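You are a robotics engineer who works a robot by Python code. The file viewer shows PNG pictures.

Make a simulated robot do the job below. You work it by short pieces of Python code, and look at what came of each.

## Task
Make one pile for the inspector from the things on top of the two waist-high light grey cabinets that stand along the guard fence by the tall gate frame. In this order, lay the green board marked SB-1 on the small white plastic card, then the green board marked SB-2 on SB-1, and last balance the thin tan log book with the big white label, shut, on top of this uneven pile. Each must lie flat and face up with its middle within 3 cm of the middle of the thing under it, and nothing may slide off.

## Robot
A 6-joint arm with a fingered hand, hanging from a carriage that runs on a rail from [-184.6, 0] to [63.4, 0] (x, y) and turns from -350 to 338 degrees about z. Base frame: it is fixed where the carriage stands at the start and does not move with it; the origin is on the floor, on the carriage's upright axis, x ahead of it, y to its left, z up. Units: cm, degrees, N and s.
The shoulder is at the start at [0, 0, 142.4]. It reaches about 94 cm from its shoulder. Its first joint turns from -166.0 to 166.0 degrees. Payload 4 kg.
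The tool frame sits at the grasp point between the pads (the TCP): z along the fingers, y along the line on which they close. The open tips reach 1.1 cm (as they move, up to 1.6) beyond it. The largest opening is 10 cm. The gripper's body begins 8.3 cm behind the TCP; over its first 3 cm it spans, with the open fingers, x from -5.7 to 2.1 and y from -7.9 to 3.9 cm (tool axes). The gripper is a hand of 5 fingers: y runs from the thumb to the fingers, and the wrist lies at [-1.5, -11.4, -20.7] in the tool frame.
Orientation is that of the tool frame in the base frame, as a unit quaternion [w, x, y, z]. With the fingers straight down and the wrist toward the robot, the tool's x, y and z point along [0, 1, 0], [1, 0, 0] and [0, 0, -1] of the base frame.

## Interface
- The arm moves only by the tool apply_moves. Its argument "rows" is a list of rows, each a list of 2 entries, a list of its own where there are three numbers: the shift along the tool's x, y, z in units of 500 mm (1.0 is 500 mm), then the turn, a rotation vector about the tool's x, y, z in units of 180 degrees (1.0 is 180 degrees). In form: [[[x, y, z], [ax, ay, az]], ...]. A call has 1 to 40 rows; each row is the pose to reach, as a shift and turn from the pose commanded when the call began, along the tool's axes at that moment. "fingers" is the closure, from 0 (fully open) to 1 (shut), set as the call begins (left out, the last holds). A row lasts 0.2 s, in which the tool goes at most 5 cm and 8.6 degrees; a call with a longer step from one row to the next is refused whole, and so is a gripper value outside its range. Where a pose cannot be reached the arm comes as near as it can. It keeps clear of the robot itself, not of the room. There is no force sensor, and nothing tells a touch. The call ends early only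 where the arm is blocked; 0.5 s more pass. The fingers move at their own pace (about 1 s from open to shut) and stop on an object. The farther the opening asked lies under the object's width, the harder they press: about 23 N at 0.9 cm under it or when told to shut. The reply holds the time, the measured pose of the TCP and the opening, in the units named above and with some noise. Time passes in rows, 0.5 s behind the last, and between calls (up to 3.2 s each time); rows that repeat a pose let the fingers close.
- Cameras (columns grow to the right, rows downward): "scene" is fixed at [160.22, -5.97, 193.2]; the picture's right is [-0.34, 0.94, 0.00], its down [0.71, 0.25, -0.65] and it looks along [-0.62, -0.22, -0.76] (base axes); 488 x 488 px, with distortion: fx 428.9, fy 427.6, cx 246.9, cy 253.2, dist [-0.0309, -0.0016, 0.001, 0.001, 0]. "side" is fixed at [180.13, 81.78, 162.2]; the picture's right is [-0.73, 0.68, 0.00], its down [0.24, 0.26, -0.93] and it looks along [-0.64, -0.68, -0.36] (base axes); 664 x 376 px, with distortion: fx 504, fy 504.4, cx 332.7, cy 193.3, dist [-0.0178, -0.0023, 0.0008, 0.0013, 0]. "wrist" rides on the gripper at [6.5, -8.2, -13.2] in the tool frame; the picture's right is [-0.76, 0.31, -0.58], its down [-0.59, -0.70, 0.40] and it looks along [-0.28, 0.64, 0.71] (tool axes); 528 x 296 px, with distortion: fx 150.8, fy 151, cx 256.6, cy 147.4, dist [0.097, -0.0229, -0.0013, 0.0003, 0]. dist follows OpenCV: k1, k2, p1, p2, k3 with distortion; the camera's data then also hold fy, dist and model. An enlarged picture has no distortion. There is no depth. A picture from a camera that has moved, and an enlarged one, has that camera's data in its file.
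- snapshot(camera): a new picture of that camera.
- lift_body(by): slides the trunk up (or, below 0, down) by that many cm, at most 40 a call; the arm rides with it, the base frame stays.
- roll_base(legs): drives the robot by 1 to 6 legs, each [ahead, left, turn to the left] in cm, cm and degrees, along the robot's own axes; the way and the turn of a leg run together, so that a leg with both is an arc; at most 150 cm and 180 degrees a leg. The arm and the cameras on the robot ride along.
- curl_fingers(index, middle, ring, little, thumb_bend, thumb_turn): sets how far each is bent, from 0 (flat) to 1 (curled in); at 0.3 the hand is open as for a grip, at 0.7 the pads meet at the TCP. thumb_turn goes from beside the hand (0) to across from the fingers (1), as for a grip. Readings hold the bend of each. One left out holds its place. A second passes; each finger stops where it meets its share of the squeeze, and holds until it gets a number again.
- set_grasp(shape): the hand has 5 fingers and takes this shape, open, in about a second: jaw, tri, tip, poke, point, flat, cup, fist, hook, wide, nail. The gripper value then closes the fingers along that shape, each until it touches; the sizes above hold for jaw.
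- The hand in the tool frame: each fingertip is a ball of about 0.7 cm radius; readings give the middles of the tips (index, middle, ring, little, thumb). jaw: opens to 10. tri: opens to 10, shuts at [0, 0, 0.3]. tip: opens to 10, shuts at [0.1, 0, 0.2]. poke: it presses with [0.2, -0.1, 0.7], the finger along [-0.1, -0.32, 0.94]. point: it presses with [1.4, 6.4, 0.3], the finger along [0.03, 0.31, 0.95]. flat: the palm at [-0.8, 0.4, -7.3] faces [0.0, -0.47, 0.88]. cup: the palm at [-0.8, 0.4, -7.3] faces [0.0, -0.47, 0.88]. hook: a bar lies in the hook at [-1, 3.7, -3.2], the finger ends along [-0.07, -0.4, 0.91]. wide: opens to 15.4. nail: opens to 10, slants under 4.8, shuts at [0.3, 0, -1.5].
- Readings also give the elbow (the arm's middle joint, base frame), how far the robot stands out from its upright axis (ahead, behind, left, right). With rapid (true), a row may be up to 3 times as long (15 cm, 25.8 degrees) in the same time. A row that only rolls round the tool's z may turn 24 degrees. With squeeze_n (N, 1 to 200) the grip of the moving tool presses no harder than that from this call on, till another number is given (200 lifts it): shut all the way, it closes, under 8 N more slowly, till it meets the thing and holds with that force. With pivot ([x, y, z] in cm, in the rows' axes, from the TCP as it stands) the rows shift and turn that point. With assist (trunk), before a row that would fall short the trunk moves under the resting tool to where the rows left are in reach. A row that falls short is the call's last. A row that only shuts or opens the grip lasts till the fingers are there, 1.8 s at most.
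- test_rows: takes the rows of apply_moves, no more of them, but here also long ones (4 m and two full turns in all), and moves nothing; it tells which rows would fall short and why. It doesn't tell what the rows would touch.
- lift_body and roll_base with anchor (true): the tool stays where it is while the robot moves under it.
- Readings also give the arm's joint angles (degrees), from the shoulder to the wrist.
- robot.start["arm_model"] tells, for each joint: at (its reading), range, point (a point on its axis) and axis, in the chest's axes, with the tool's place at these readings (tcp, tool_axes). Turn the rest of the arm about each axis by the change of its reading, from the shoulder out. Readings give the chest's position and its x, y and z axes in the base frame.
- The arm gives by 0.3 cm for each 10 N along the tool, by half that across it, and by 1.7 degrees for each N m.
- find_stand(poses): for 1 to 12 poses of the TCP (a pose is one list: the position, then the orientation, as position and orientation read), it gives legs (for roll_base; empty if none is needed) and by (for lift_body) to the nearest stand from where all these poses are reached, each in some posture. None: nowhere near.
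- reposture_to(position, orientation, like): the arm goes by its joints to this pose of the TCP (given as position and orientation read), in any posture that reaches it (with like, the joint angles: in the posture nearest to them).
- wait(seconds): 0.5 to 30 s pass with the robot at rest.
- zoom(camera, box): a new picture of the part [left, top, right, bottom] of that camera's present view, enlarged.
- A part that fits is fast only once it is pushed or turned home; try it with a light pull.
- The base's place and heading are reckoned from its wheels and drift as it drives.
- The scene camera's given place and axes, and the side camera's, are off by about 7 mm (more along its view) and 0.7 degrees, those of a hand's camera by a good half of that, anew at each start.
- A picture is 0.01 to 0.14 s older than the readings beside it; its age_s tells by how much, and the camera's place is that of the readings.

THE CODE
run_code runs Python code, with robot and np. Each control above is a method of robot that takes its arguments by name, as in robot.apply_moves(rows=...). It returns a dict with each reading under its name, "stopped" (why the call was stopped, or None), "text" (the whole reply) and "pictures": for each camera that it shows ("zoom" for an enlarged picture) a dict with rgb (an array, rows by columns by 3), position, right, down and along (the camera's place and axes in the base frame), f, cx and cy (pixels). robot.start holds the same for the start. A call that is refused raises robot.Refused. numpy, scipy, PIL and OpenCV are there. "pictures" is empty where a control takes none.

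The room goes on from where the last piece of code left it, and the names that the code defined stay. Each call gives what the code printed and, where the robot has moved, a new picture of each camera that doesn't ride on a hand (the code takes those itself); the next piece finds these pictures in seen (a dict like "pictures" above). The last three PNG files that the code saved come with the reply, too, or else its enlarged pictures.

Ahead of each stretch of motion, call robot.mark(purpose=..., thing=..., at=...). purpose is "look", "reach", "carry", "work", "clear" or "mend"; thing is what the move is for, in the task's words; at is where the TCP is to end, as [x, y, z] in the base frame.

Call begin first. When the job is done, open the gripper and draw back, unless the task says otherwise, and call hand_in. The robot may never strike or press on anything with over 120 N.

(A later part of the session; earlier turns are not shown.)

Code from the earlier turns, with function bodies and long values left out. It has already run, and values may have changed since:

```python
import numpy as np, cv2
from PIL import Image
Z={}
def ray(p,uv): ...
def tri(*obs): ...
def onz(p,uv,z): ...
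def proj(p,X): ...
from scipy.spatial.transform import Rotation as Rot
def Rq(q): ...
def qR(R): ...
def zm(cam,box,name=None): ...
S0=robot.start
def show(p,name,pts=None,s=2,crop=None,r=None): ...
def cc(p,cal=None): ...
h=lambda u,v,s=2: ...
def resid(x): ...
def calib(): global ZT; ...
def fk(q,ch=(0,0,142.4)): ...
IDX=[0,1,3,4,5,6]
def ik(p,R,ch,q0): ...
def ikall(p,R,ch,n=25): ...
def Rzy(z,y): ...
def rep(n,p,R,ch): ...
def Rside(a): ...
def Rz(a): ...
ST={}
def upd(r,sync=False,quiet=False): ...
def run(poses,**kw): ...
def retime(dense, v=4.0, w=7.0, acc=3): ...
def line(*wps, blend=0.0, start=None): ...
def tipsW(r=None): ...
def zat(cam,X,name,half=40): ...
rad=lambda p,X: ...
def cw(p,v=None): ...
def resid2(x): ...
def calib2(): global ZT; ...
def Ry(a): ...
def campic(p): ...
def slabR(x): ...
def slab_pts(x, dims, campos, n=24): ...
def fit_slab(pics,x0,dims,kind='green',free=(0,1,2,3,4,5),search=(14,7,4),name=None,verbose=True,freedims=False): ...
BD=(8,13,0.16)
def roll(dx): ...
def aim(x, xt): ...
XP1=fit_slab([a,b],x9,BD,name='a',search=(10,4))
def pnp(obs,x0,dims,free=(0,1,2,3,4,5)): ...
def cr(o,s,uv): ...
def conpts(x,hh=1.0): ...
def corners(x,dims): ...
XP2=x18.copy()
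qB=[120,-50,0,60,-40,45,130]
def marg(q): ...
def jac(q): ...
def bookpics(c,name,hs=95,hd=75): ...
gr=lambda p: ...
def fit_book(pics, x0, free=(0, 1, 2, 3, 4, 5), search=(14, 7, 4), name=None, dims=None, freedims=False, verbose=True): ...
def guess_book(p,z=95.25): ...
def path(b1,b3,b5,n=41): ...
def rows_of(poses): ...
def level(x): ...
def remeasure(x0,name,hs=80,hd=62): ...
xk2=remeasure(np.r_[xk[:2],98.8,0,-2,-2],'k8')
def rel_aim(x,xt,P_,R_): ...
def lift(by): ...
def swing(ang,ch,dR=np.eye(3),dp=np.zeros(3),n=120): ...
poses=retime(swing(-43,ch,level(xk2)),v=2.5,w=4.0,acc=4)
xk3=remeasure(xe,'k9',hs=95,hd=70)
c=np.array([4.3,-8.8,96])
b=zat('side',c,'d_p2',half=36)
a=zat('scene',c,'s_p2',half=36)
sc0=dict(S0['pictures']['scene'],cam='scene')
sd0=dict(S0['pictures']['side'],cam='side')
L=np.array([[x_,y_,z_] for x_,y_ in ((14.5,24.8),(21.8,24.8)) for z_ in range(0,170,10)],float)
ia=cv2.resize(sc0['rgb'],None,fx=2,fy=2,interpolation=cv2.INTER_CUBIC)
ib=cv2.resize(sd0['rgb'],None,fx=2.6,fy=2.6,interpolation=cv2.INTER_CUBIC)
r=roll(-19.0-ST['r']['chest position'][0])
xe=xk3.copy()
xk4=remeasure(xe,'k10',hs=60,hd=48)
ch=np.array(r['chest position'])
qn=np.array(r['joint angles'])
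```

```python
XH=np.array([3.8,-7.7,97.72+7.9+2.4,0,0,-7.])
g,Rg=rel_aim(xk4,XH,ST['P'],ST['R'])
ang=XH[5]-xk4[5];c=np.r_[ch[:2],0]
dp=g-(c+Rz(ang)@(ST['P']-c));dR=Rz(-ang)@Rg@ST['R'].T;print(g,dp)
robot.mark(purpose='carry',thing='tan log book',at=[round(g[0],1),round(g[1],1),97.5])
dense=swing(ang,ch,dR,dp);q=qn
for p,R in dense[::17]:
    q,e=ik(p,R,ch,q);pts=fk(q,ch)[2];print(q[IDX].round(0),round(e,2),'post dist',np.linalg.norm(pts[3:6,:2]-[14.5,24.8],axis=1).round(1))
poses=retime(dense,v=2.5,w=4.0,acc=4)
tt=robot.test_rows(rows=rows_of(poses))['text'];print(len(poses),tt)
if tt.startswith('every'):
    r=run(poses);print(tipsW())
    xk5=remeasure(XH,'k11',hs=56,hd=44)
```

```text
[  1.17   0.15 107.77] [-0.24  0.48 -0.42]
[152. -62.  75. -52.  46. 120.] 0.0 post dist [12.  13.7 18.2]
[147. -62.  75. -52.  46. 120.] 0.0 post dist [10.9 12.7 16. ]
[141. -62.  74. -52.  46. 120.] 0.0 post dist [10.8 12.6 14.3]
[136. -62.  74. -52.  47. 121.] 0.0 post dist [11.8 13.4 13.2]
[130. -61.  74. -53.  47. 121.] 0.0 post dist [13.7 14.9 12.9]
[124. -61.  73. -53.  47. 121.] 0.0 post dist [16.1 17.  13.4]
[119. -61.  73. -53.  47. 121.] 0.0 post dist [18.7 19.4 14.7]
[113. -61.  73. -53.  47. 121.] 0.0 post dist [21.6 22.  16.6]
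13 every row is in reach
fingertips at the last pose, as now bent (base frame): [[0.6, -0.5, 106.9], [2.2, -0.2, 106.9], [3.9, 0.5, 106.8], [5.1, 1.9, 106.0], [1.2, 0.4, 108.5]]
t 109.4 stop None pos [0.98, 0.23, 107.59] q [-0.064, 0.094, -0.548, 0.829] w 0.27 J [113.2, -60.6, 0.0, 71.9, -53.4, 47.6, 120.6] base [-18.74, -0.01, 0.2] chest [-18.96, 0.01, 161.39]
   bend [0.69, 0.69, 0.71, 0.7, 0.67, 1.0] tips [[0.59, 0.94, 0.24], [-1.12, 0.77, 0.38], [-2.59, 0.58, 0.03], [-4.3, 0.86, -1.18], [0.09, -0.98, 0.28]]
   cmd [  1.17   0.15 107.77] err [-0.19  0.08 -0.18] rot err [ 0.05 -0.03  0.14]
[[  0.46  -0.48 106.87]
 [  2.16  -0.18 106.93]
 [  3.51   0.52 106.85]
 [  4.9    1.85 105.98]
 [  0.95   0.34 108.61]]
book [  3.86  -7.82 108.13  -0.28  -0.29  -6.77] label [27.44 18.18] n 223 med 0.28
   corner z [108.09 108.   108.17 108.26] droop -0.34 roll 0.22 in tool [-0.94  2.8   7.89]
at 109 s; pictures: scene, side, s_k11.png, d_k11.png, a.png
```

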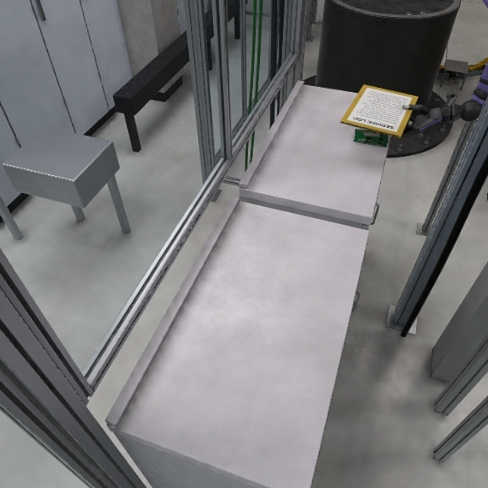

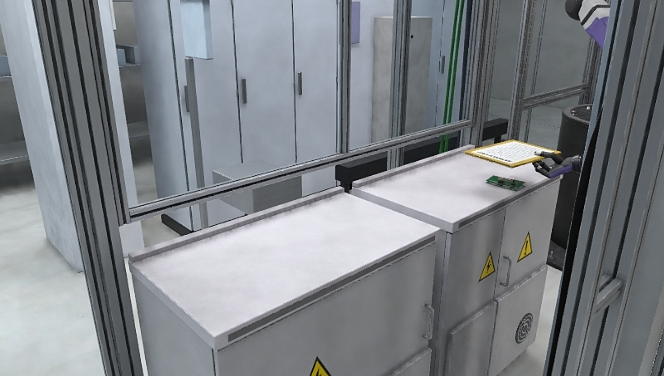

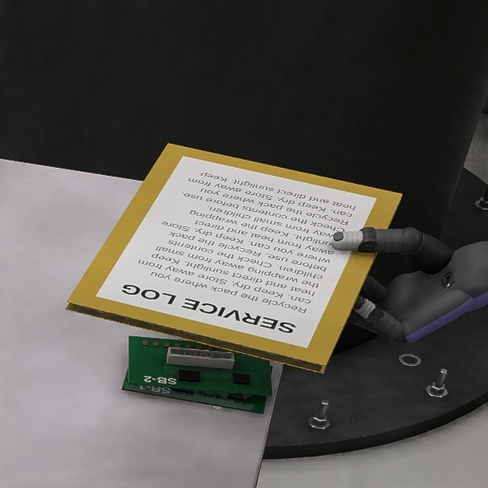

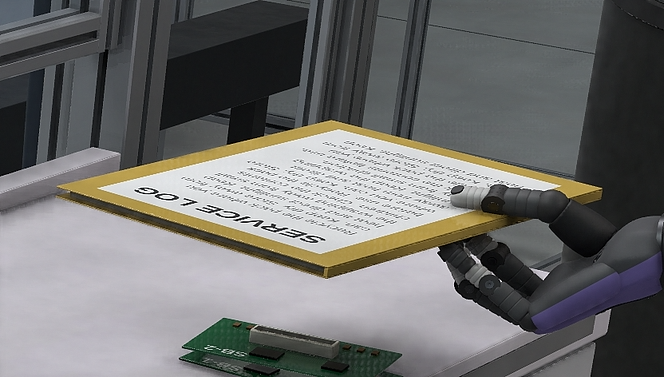

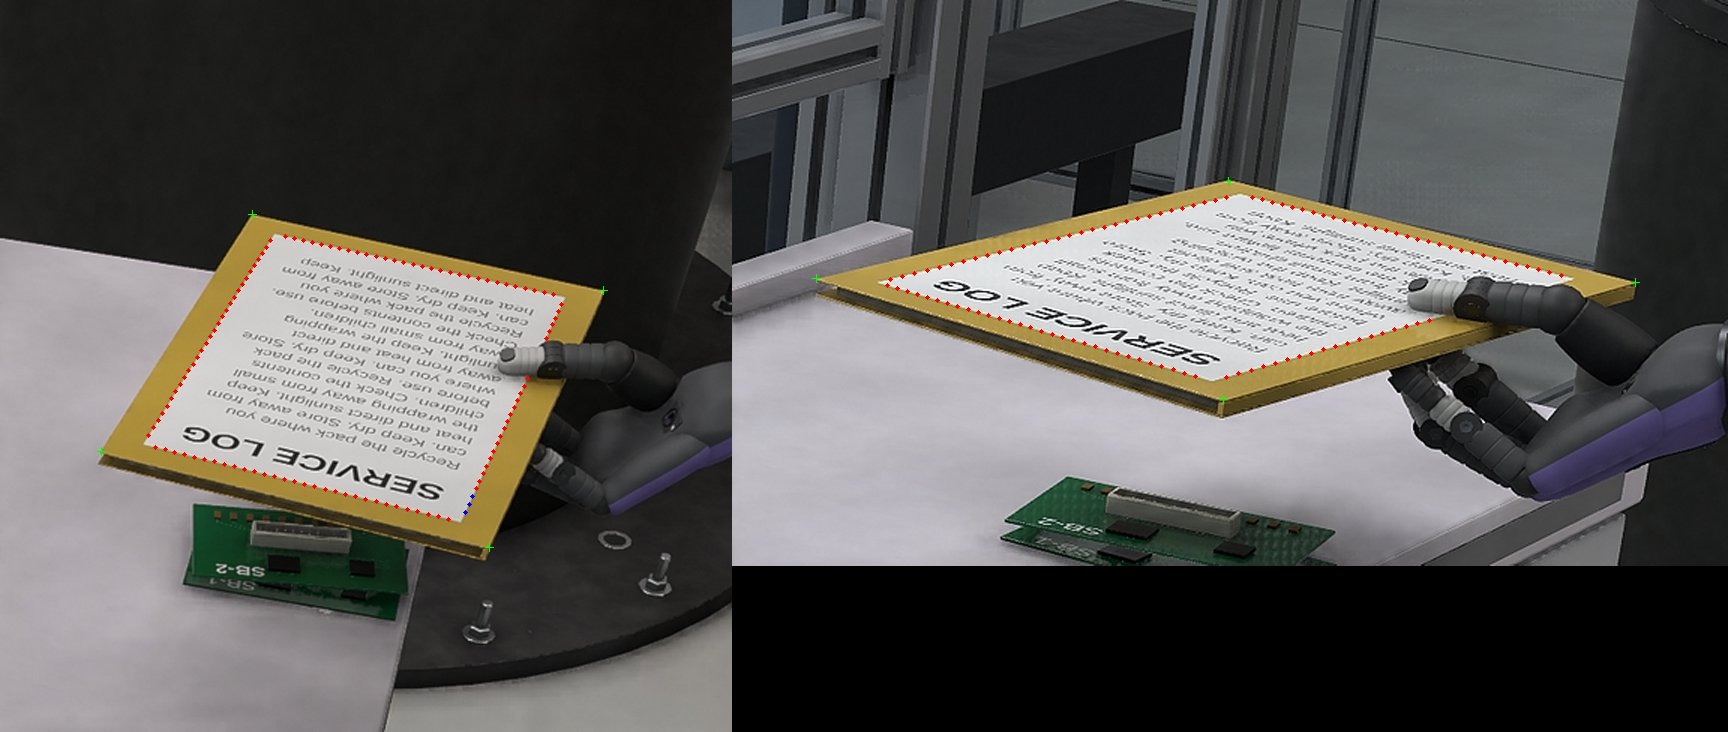

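```python
r=lift(-7.9);print(tipsW())
xk6=remeasure(xk5-[0,0,7.9,0,0,0],'k12',hs=50,hd=42)
b=zat('side',[3,-2,97],'d_g6',half=24);show(b,'b',proj(cc(b),tipsW()))
```

```text
t 110.8 stop None pos [1.13, 0.25, 99.75] q [-0.065, 0.089, -0.55, 0.828] w 0.27 J [113.2, -60.7, 0.0, 72.0, -53.4, 47.5, 121.1] base [-18.74, -0.01, 0.2] chest [-19.02, -0.03, 153.42]
   bend [0.69, 0.69, 0.71, 0.7, 0.67, 1.0] tips [[0.62, 0.87, 0.19], [-1.12, 0.77, 0.38], [-2.59, 0.58, 0.03], [-4.3, 0.86, -1.18], [0.09, -0.98, 0.28]]
[[  0.58  -0.38  99.07]
 [  2.31  -0.16  99.1 ]
 [  3.67   0.53  99.03]
 [  5.08   1.86  98.18]
 [  1.09   0.36 100.77]]
book [  4.05  -7.66 100.36  -0.12  -1.16  -6.79] label [27.44 18.18] n 224 med 0.27
   corner z [100.04 100.05 100.68 100.67] droop -0.39 roll 1.1 in tool [-1.15  2.62  7.83]
at 111 s; pictures: scene, side, a.png, d_g6.png, b.png
```

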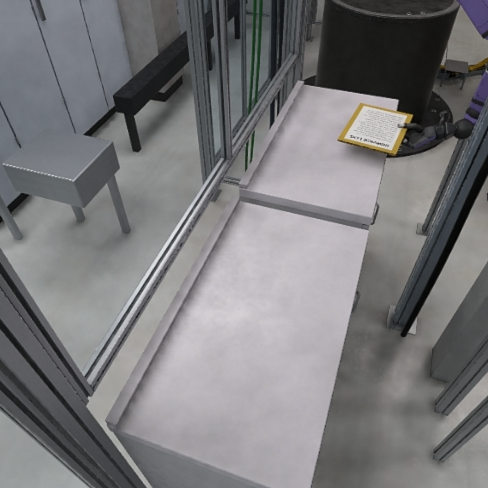

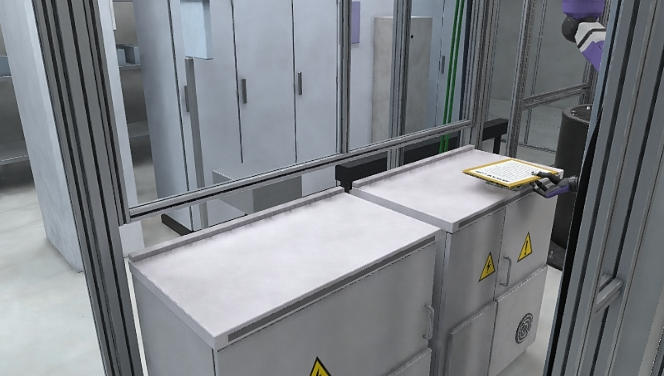

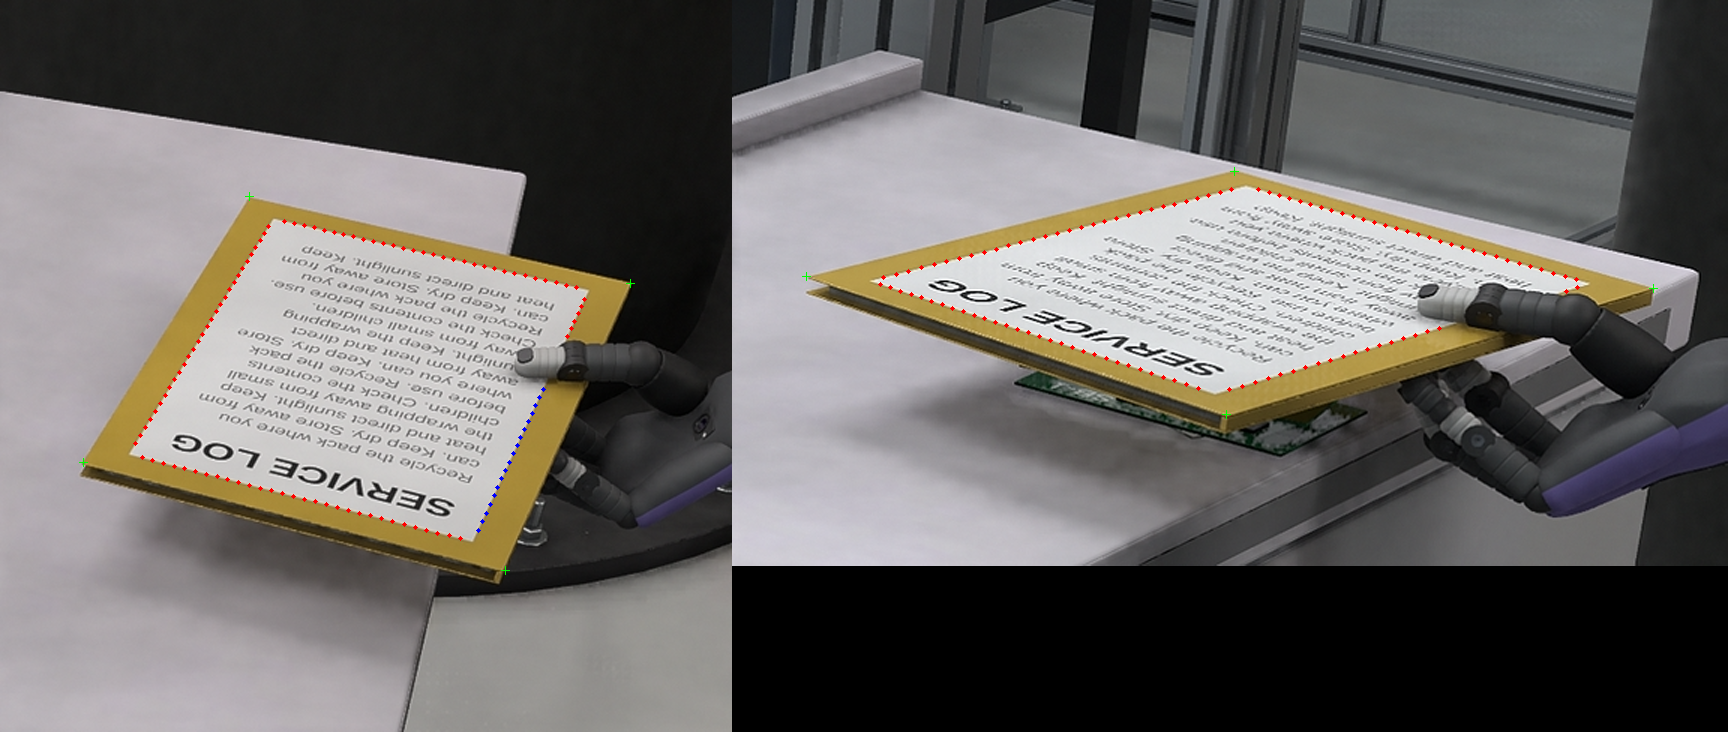

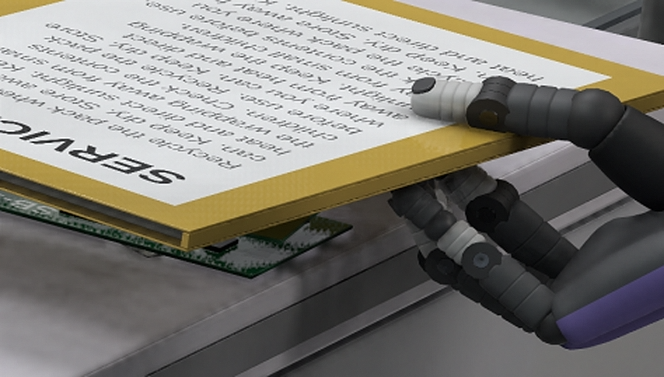

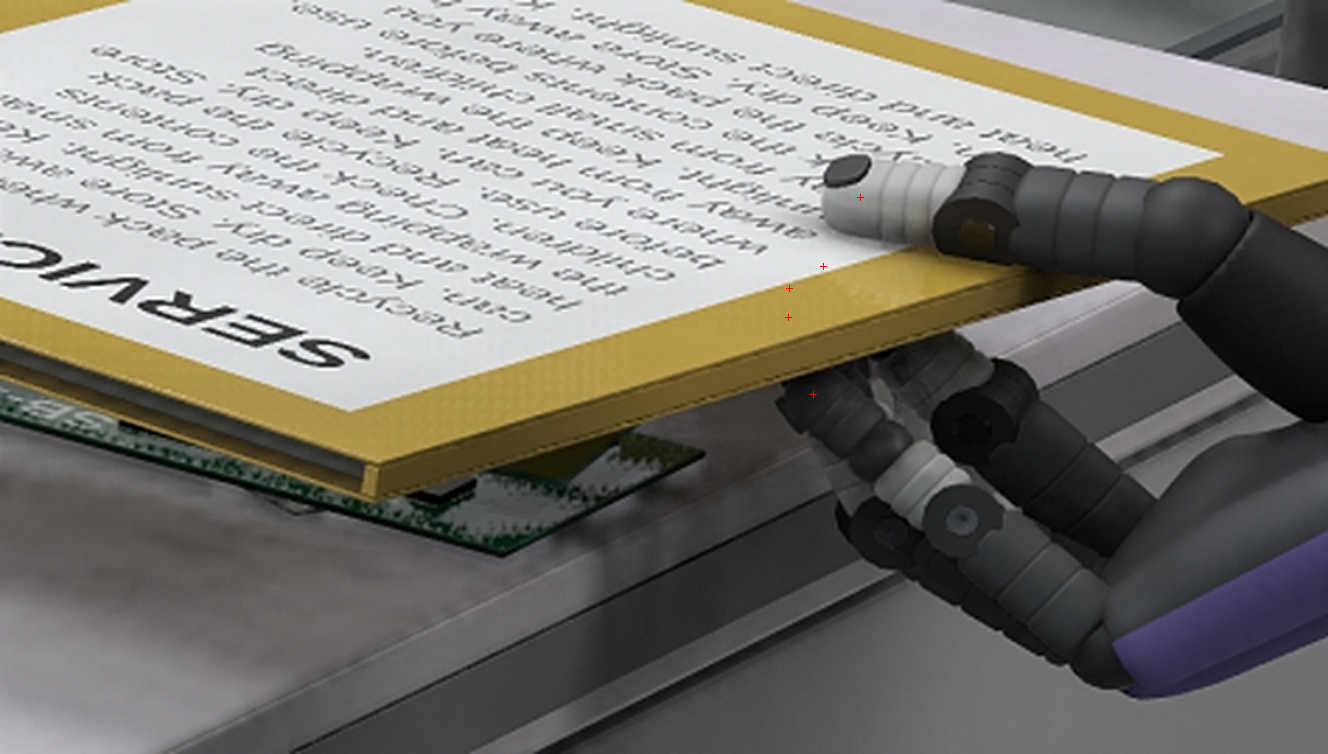

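```python
xk6=remeasure(xk6,'k13',hs=50,hd=42)
for k in ('s_k13','d_k13'): fit_book([Z[k]],xk6,free=(0,1,5),search=(4,))
from matplotlib.path import Path
c1=conpts(XP1)[:4,:2];c2=conpts(XP2)[:4,:2];print(c1,c2)
def xr(c,y):
    xs=[]
    for i in range(4):
        a_,b_=c[i],c[(i+1)%4]
        if (a_[1]-y)*(b_[1]-y)<0: xs.append(a_[0]+(b_[0]-a_[0])*(y-a_[1])/(b_[1]-a_[1]))
    return np.sort(xs)
for y in (-7.4,-7.7,-8.0,-8.3): print(y,xr(c1,y),xr(c2,y))
```

```text
book [  4.06  -7.65 100.37  -0.11  -1.17  -6.8 ] label [27.44 18.18] n 224 med 0.28
   corner z [100.05 100.06 100.69 100.68] droop -0.39 roll 1.11 in tool [-1.17  2.6   7.83]
book [  4.1   -7.67 100.37  -0.11  -1.17  -6.85] label [27.44 18.18] n 114 med 0.2
book [  3.99  -7.62 100.37  -0.11  -1.17  -6.73] label [27.44 18.18] n 110 med 0.12
Traceback (most recent call last):
  File "code71", line 4, in <module>
    from matplotlib.path import Path
ModuleNotFoundError: No module named 'matplotlib'
at 111 s; pictures: s_k13.png, d_k13.png, a.png
```

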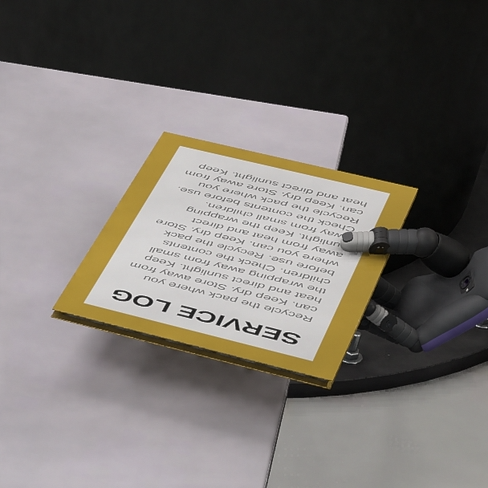

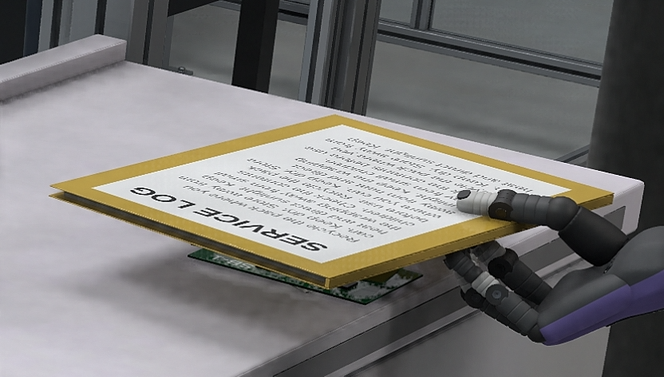

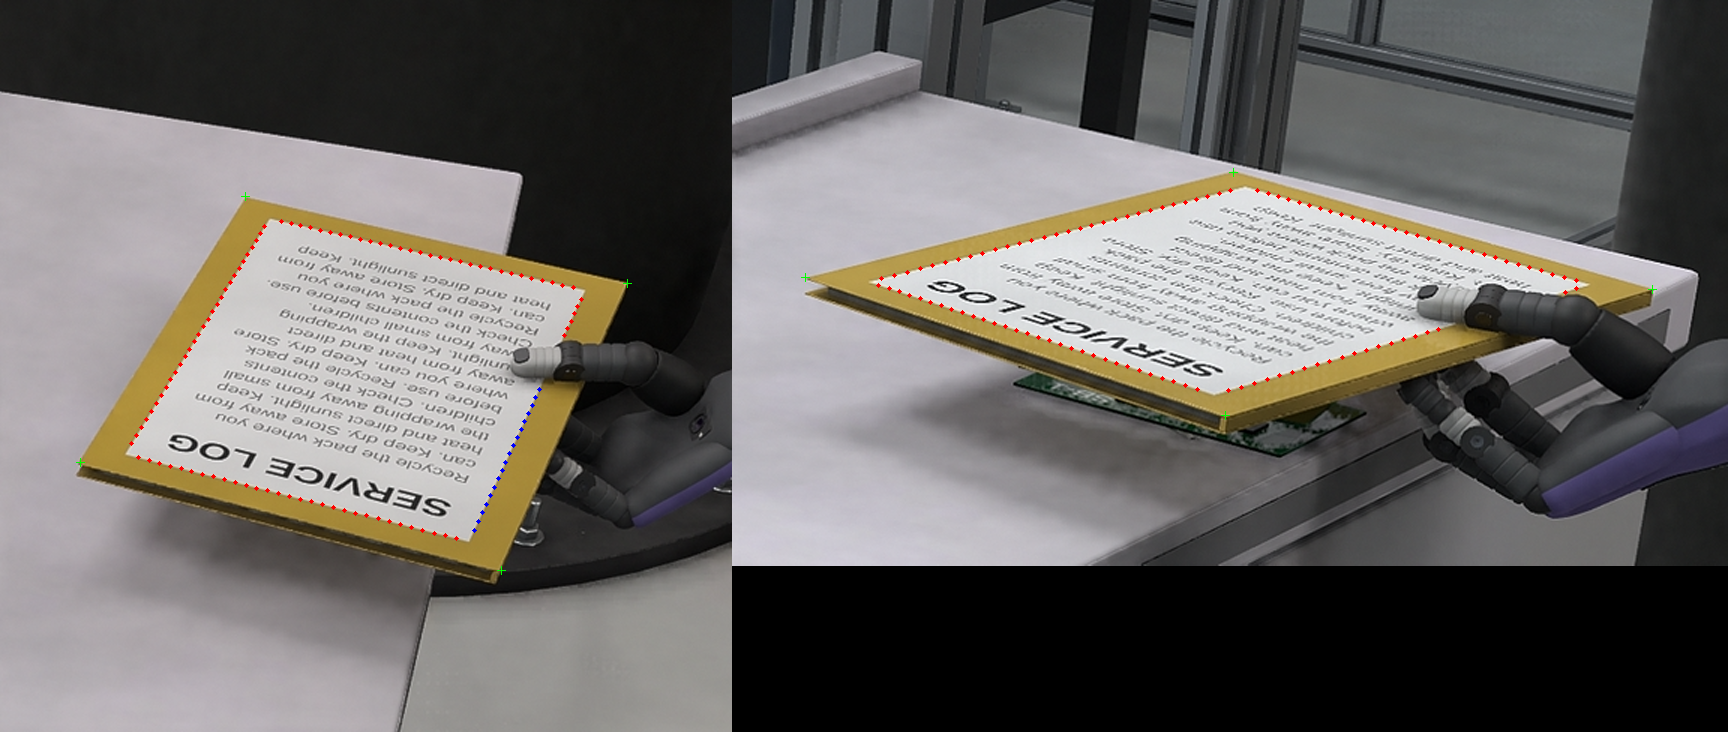

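```python
XT=np.array([3.78,-7.8,97.75,0.08,-0.25,-6.8])
g,Rg=aim(xk6,XT+[0,0,0.35,0,0,0]);print(g-ST['P'])
r=run(retime(line((g+[0,0,0.8],Rg),(g,Rg),blend=0.4),v=0.6,acc=2));print(tipsW())
xk7=remeasure(XT+[0,0,0.35,0,0,0],'k14',hs=50,hd=42)
```

```text
[-0.29 -0.15 -2.2 ]
t 112.3 stop None pos [0.76, 0.1, 97.3] q [-0.06, 0.097, -0.55, 0.827] w 0.29 J [112.7, -56.4, 0.0, 65.2, -54.7, 49.5, 117.9] base [-18.74, -0.01, 0.2] chest [-19.03, -0.03, 153.42]
   bend [0.69, 0.69, 0.71, 0.7, 0.67, 1.0] tips [[0.62, 0.87, 0.19], [-1.12, 0.77, 0.38], [-2.59, 0.58, 0.03], [-4.3, 0.86, -1.18], [0.09, -0.98, 0.28]]
   cmd [ 0.88  0.   97.67] err [-0.12  0.1  -0.37] rot err [ 0.12 -0.38 -0.06]
[[ 0.19 -0.54 96.63]
 [ 1.93 -0.31 96.63]
 [ 3.29  0.38 96.53]
 [ 4.67  1.71 95.66]
 [ 0.74  0.21 98.32]]
book [ 3.6  -7.91 98.02 -0.07 -0.08 -6.97] label [27.44 18.18] n 226 med 0.26
   corner z [98.01 97.99 98.04 98.06] droop -0.09 roll 0.06 in tool [-0.97  2.72  7.86]
at 112 s; pictures: scene, side, s_k14.png, d_k14.png, a.png
```

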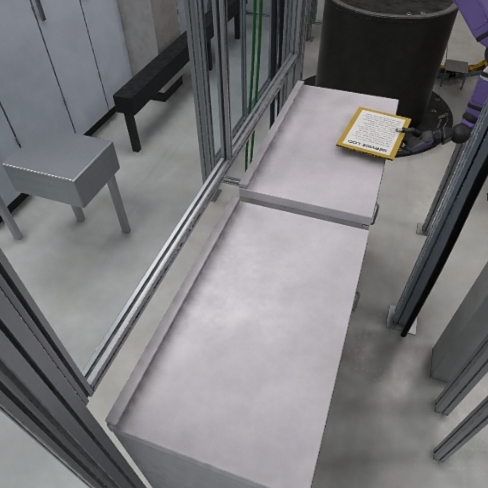

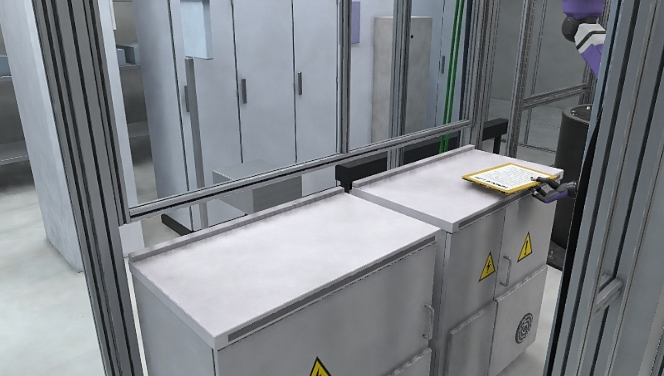

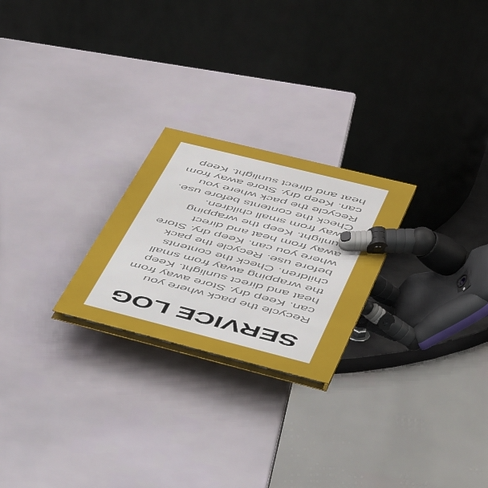

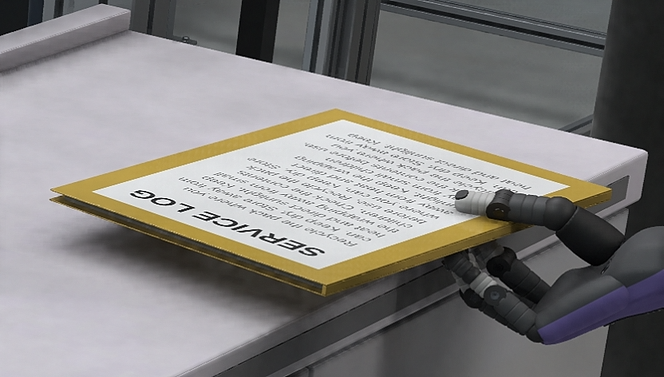

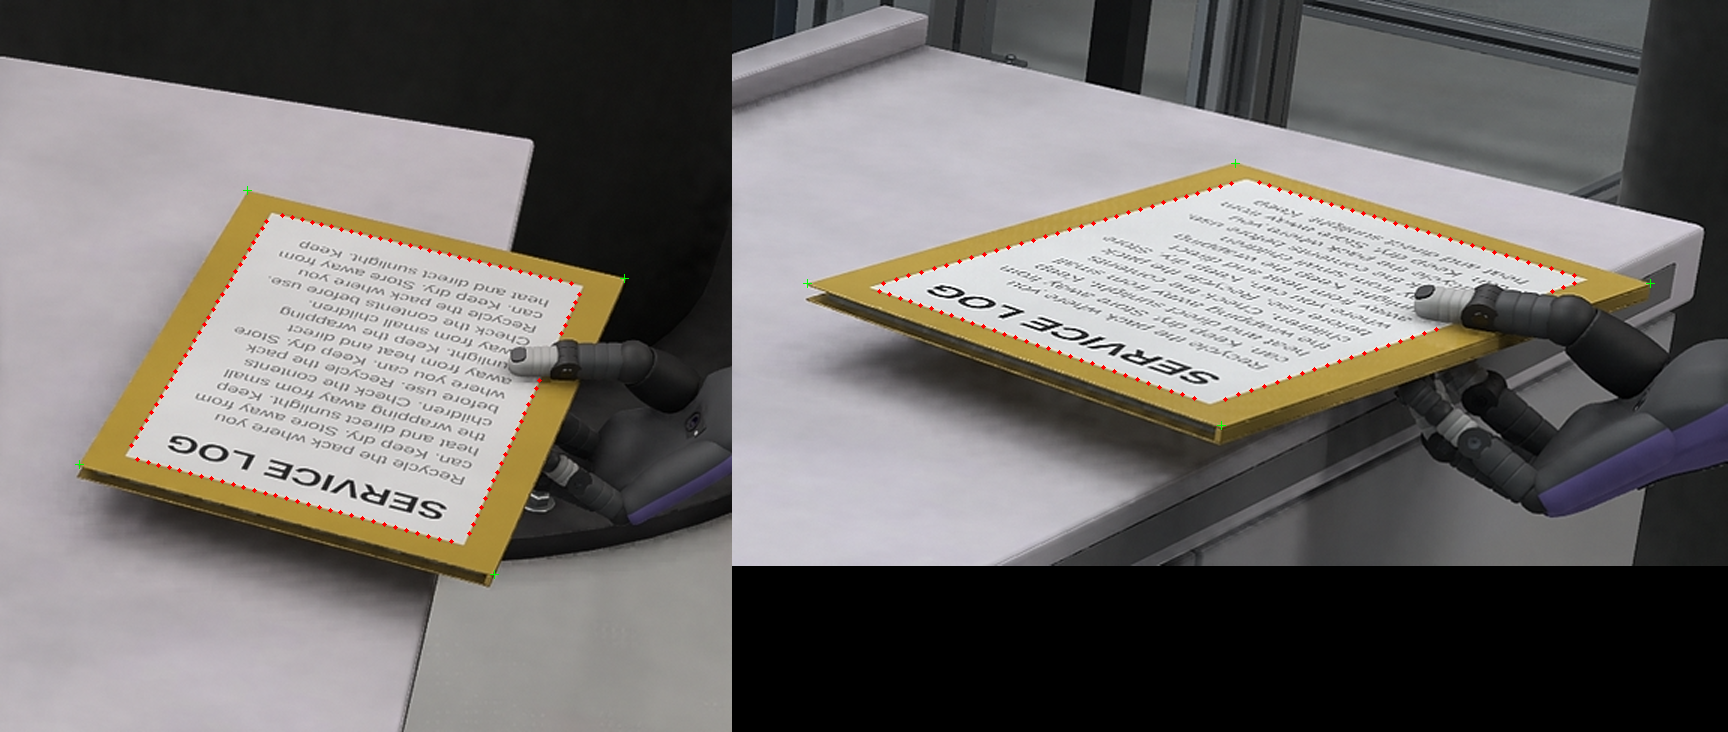

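```python
p0=ST['P'].copy();Rg=ST['R']
r=run([(p0+[0.25,0.06,-0.06],Rg),(p0+[0.25,0.06,-0.17],Rg),(p0+[0.25,0.06,-0.28],Rg)]);print(tipsW())
xk8=remeasure(XT,'k15',hs=50,hd=42)
xk8=remeasure(xk8,'k15',hs=50,hd=42)
```

```text
t 113.2 stop None pos [1.09, 0.1, 97.09] q [-0.059, 0.096, -0.549, 0.828] w 0.25 J [113.0, -55.6, 0.0, 63.4, -55.9, 49.8, 116.4] base [-18.74, -0.01, 0.2] chest [-19.03, -0.04, 153.42]
   bend [0.69, 0.69, 0.71, 0.7, 0.68, 1.0] tips [[0.62, 0.87, 0.19], [-1.12, 0.77, 0.38], [-2.59, 0.58, 0.03], [-4.3, 0.86, -1.18], [0.09, -0.98, 0.28]]
   cmd [ 1.13  0.06 97.39] err [-0.04  0.04 -0.3 ] rot err [-0.04 -0.43 -0.21]
[[ 0.52 -0.54 96.42]
 [ 2.26 -0.31 96.42]
 [ 3.62  0.37 96.32]
 [ 5.01  1.7  95.45]
 [ 1.07  0.21 98.11]]
book [ 3.94 -7.87 97.84 -0.5  -0.12 -6.92] label [27.44 18.18] n 225 med 0.22
   corner z [97.89 97.7  97.79 97.98] droop -0.52 roll -0.01 in tool [-1.05  2.64  7.94]
book [ 3.95 -7.87 97.85 -0.5  -0.12 -6.92] label [27.44 18.18] n 225 med 0.22
   corner z [97.89 97.71 97.8  97.99] droop -0.52 roll -0.01 in tool [-1.06  2.63  7.94]
at 113 s; pictures: scene, side, s_k15.png, d_k15.png, a.png
```

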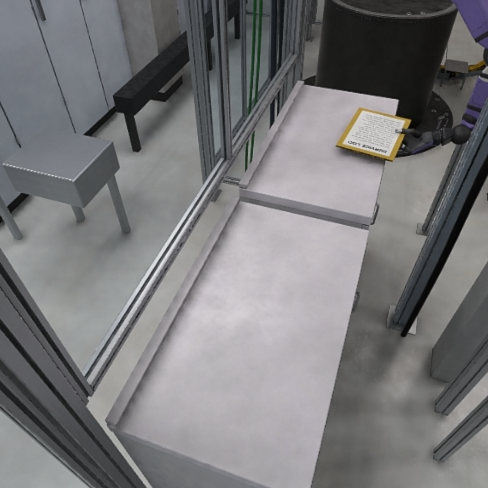

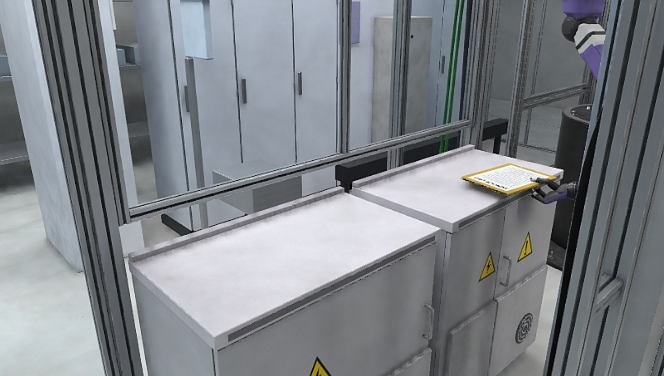

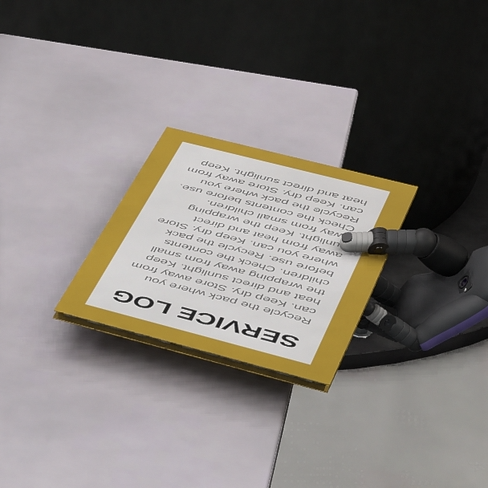

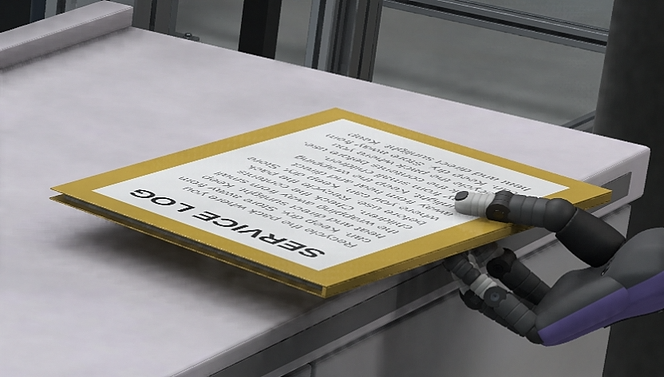

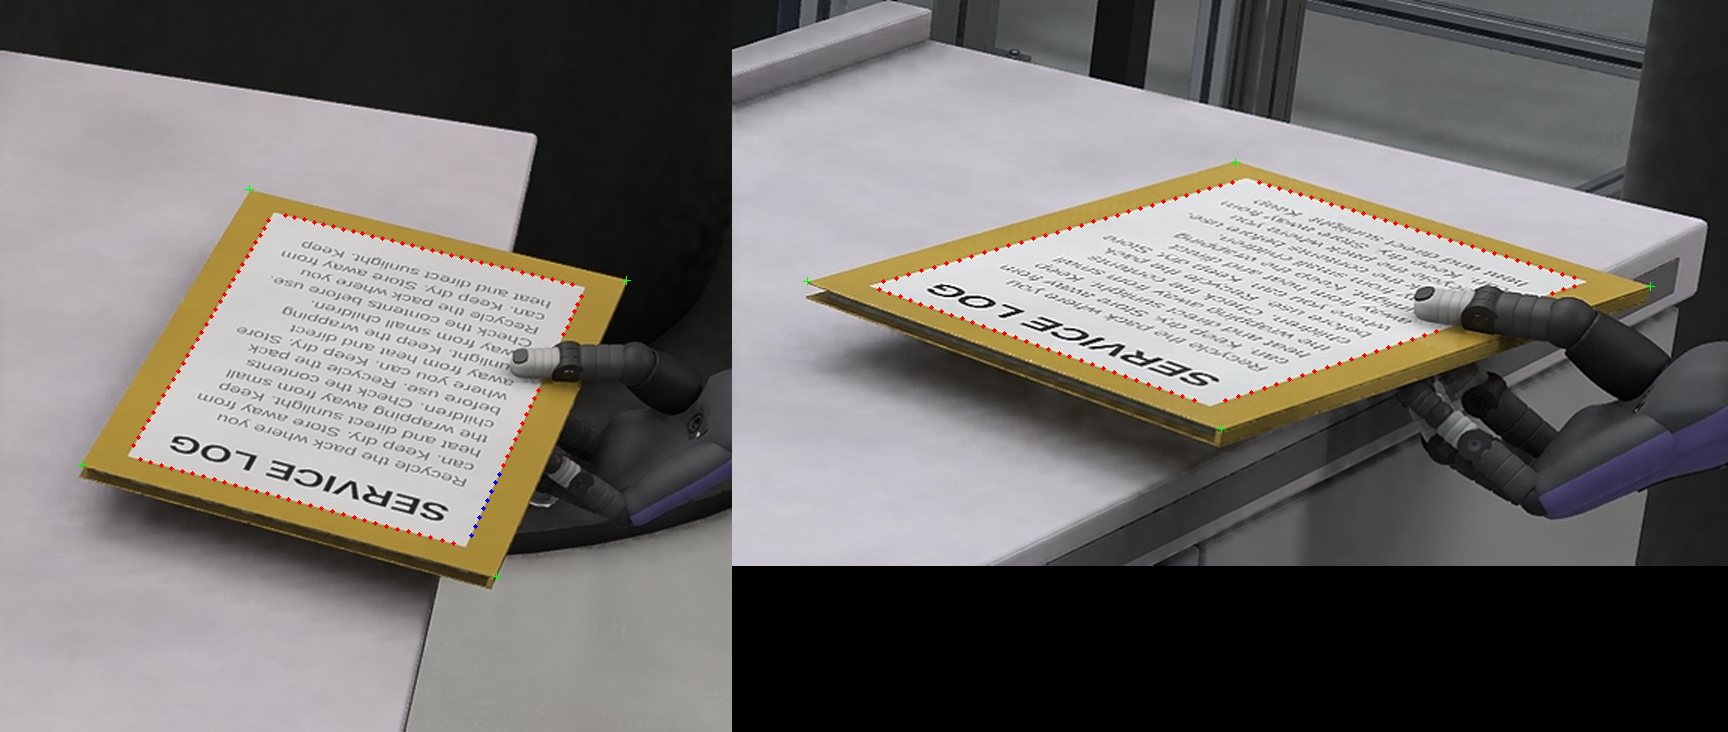

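```python
robot.mark(purpose='clear',thing='tan log book',at=[-0.3,6.5,99])
r=run([(ST['P'],ST['R'])],fingers=0.73);print(tipsW())
xk9=remeasure(xk8,'k16',hs=50,hd=42)
xk9=remeasure(xk9,'k16',hs=50,hd=42)
b=zat('side',[3,-2,97],'d_g7',half=24);show(b,'b',proj(cc(b),tipsW()))
```

```text
t 114.5 stop None pos [1.09, 0.11, 97.09] q [-0.059, 0.096, -0.549, 0.828] w 2.69 J [113.0, -55.6, 0.0, 63.4, -55.9, 49.9, 116.4] base [-18.74, -0.01, 0.2] chest [-19.02, -0.04, 153.42]
   bend [0.6, 0.6, 0.59, 0.6, 0.59, 1.0] tips [[0.57, 1.99, 0.41], [-1.1, 2.09, 0.44], [-2.7, 2.1, -0.07], [-4.2, 2.23, -1.11], [0.04, -2.2, 0.27]]
   cmd [ 1.13  0.06 97.39] err [-0.04  0.05 -0.3 ] rot err [-0.04 -0.43 -0.21]
[[ 0.61 -1.15 95.47]
 [ 2.24 -0.88 95.23]
 [ 3.69 -0.1  94.88]
 [ 4.92  1.09 94.22]
 [ 1.13  0.72 99.22]]
book [ 3.91 -7.89 97.8   0.1  -0.21 -7.05] label [27.44 18.18] n 228 med 0.26
   corner z [97.73 97.77 97.88 97.83] droop 0.04 roll 0.22 in tool [-1.02  2.68  7.93]
book [ 3.91 -7.89 97.8   0.1  -0.21 -7.05] label [27.44 18.18] n 228 med 0.25
   corner z [97.72 97.77 97.88 97.83] droop 0.04 roll 0.22 in tool [-1.02  2.68  7.93]
at 115 s; pictures: scene, side, a.png, d_g7.png, b.png
```

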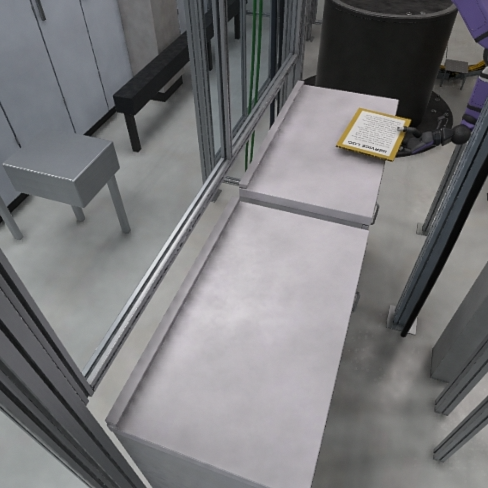

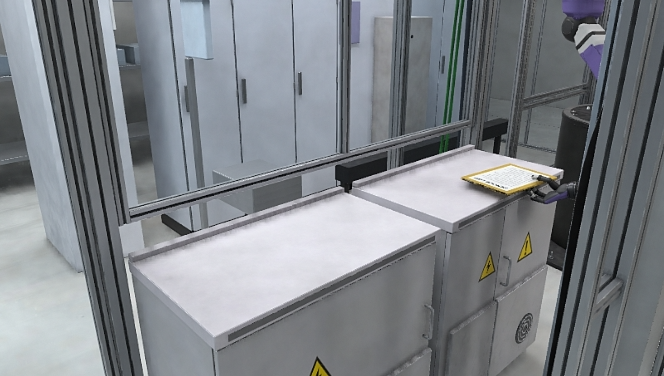

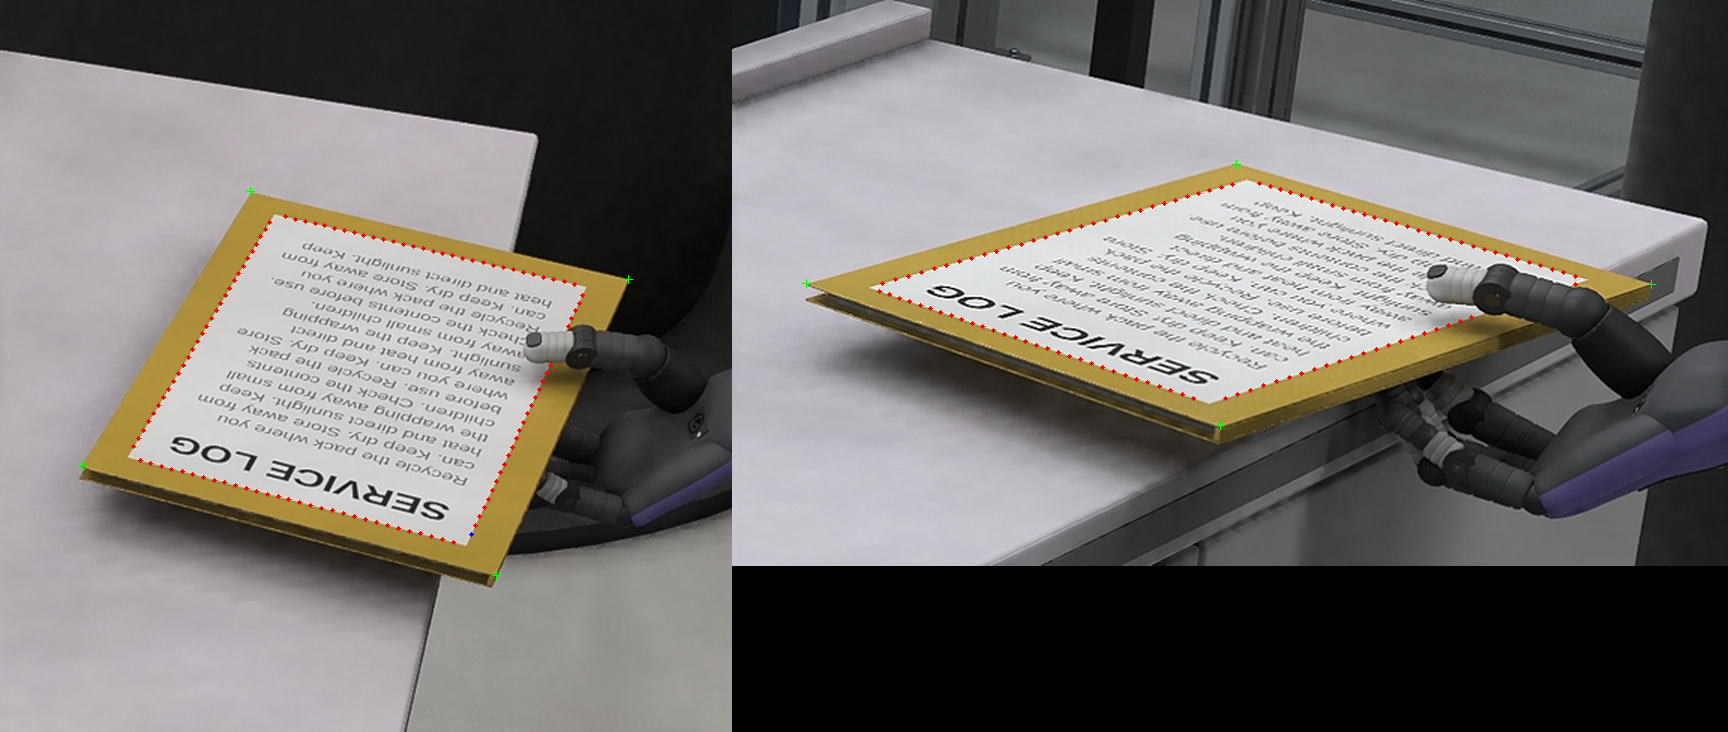

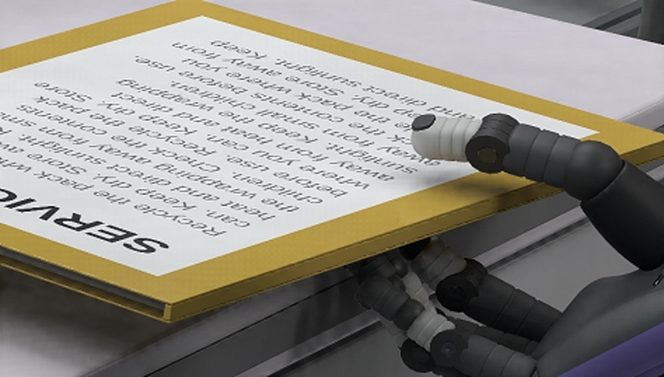

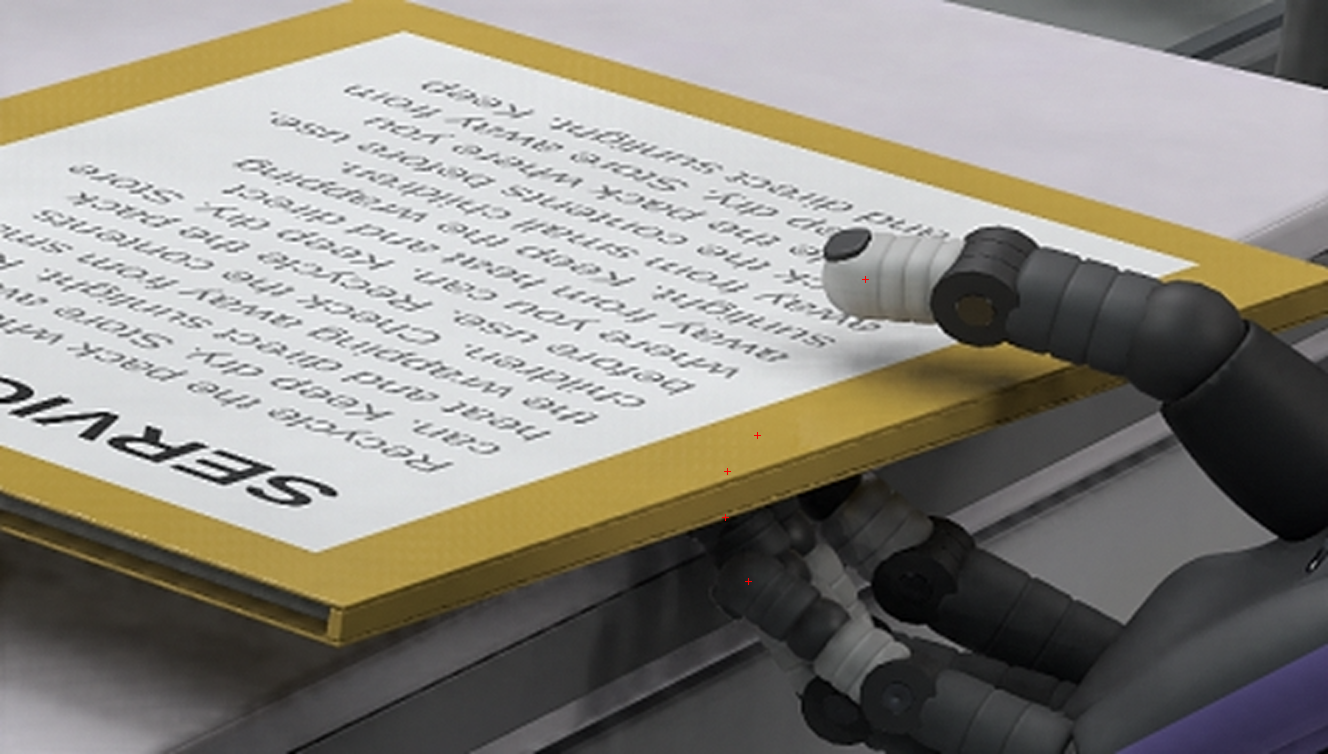

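```python
ch=np.array(ST['r']['chest position']);q=np.array(ST['r']['joint angles']);p0=ST['P'].copy();Rg=ST['R']
w1=p0+[-4.0,7.4,0.1]
for p in (p0+0.5*(w1-p0),w1,p0+[-8,10.5,0.5],p0+[-10,11.5,0.5],p0+[-12,12.5,0]):
    q,e=ik(p,Rg,ch,q);print(p,q[IDX].round(0),round(e,2),np.linalg.svd(jac(q))[1][-1].round(1),fk(q,ch)[2][[3,5]].round(0).ravel())
poses=retime(line((w1,Rg)),v=1.1,acc=3)
tt=robot.test_rows(rows=rows_of(poses))['text'];print(tt)
if tt.startswith('every'):
    r=run(poses);print(tipsW())
    xk10=remeasure(xk9,'k17',hs=50,hd=42)
```

```text
[-0.87  3.76 97.44] [107. -56.  61. -55.  57. 117.] 0.0 4.5 [-11.  28. 130.  -4.  27. 100.]
[-2.87  7.46 97.49] [102. -55.  54. -57.  65. 113.] 0.0 2.7 [-13.  28. 129.  -6.  31. 100.]
[-6.87 10.56 97.89] [ 95. -57.  53. -52.  71. 119.] 0.0 2.3 [-17.  29. 130. -10.  34. 100.]
[-8.87 11.56 97.89] [ 92. -58.  54. -48.  74. 124.] 0.0 2.4 [-18.  29. 130. -12.  35. 100.]
[-10.87  12.56  97.39] [ 89. -56.  50. -47.  77. 126.] 0.0 1.7 [-20.  29. 130. -14.  36. 100.]
every row is in reach
fingertips at the last pose, as now bent (base frame): [[-3.4, 6.3, 95.6], [-1.7, 6.6, 95.5], [-0.3, 7.3, 95.1], [0.9, 8.5, 94.4], [-2.8, 8.1, 99.4]]
t 116.9 stop None pos [-3.01, 7.62, 97.26] q [-0.059, 0.097, -0.55, 0.827] w 2.67 J [101.3, -54.5, 0.0, 52.4, -58.2, 65.0, 113.0] base [-18.74, -0.01, 0.2] chest [-19.03, -0.03, 153.42]
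   bend [0.6, 0.6, 0.59, 0.6, 0.59, 1.0] tips [[0.57, 1.99, 0.41], [-1.1, 2.09, 0.44], [-2.7, 2.1, -0.07], [-4.2, 2.23, -1.11], [0.04, -2.2, 0.27]]
   cmd [-2.87  7.46 97.49] err [-0.14  0.16 -0.23] rot err [ 0.11 -0.31 -0.15]
[[-3.49  6.36 95.63]
 [-1.86  6.64 95.39]
 [-0.41  7.42 95.04]
 [ 0.81  8.61 94.39]
 [-2.97  8.22 99.39]]
book [ 3.9  -7.89 97.8   0.11 -0.2  -7.01] label [27.44 18.18] n 240 med 0.24
   corner z [97.72 97.77 97.88 97.83] droop 0.05 roll 0.22 in tool [-3.39  5.6  15.46]
at 117 s; pictures: scene, side, s_k17.png, d_k17.png, a.png
```

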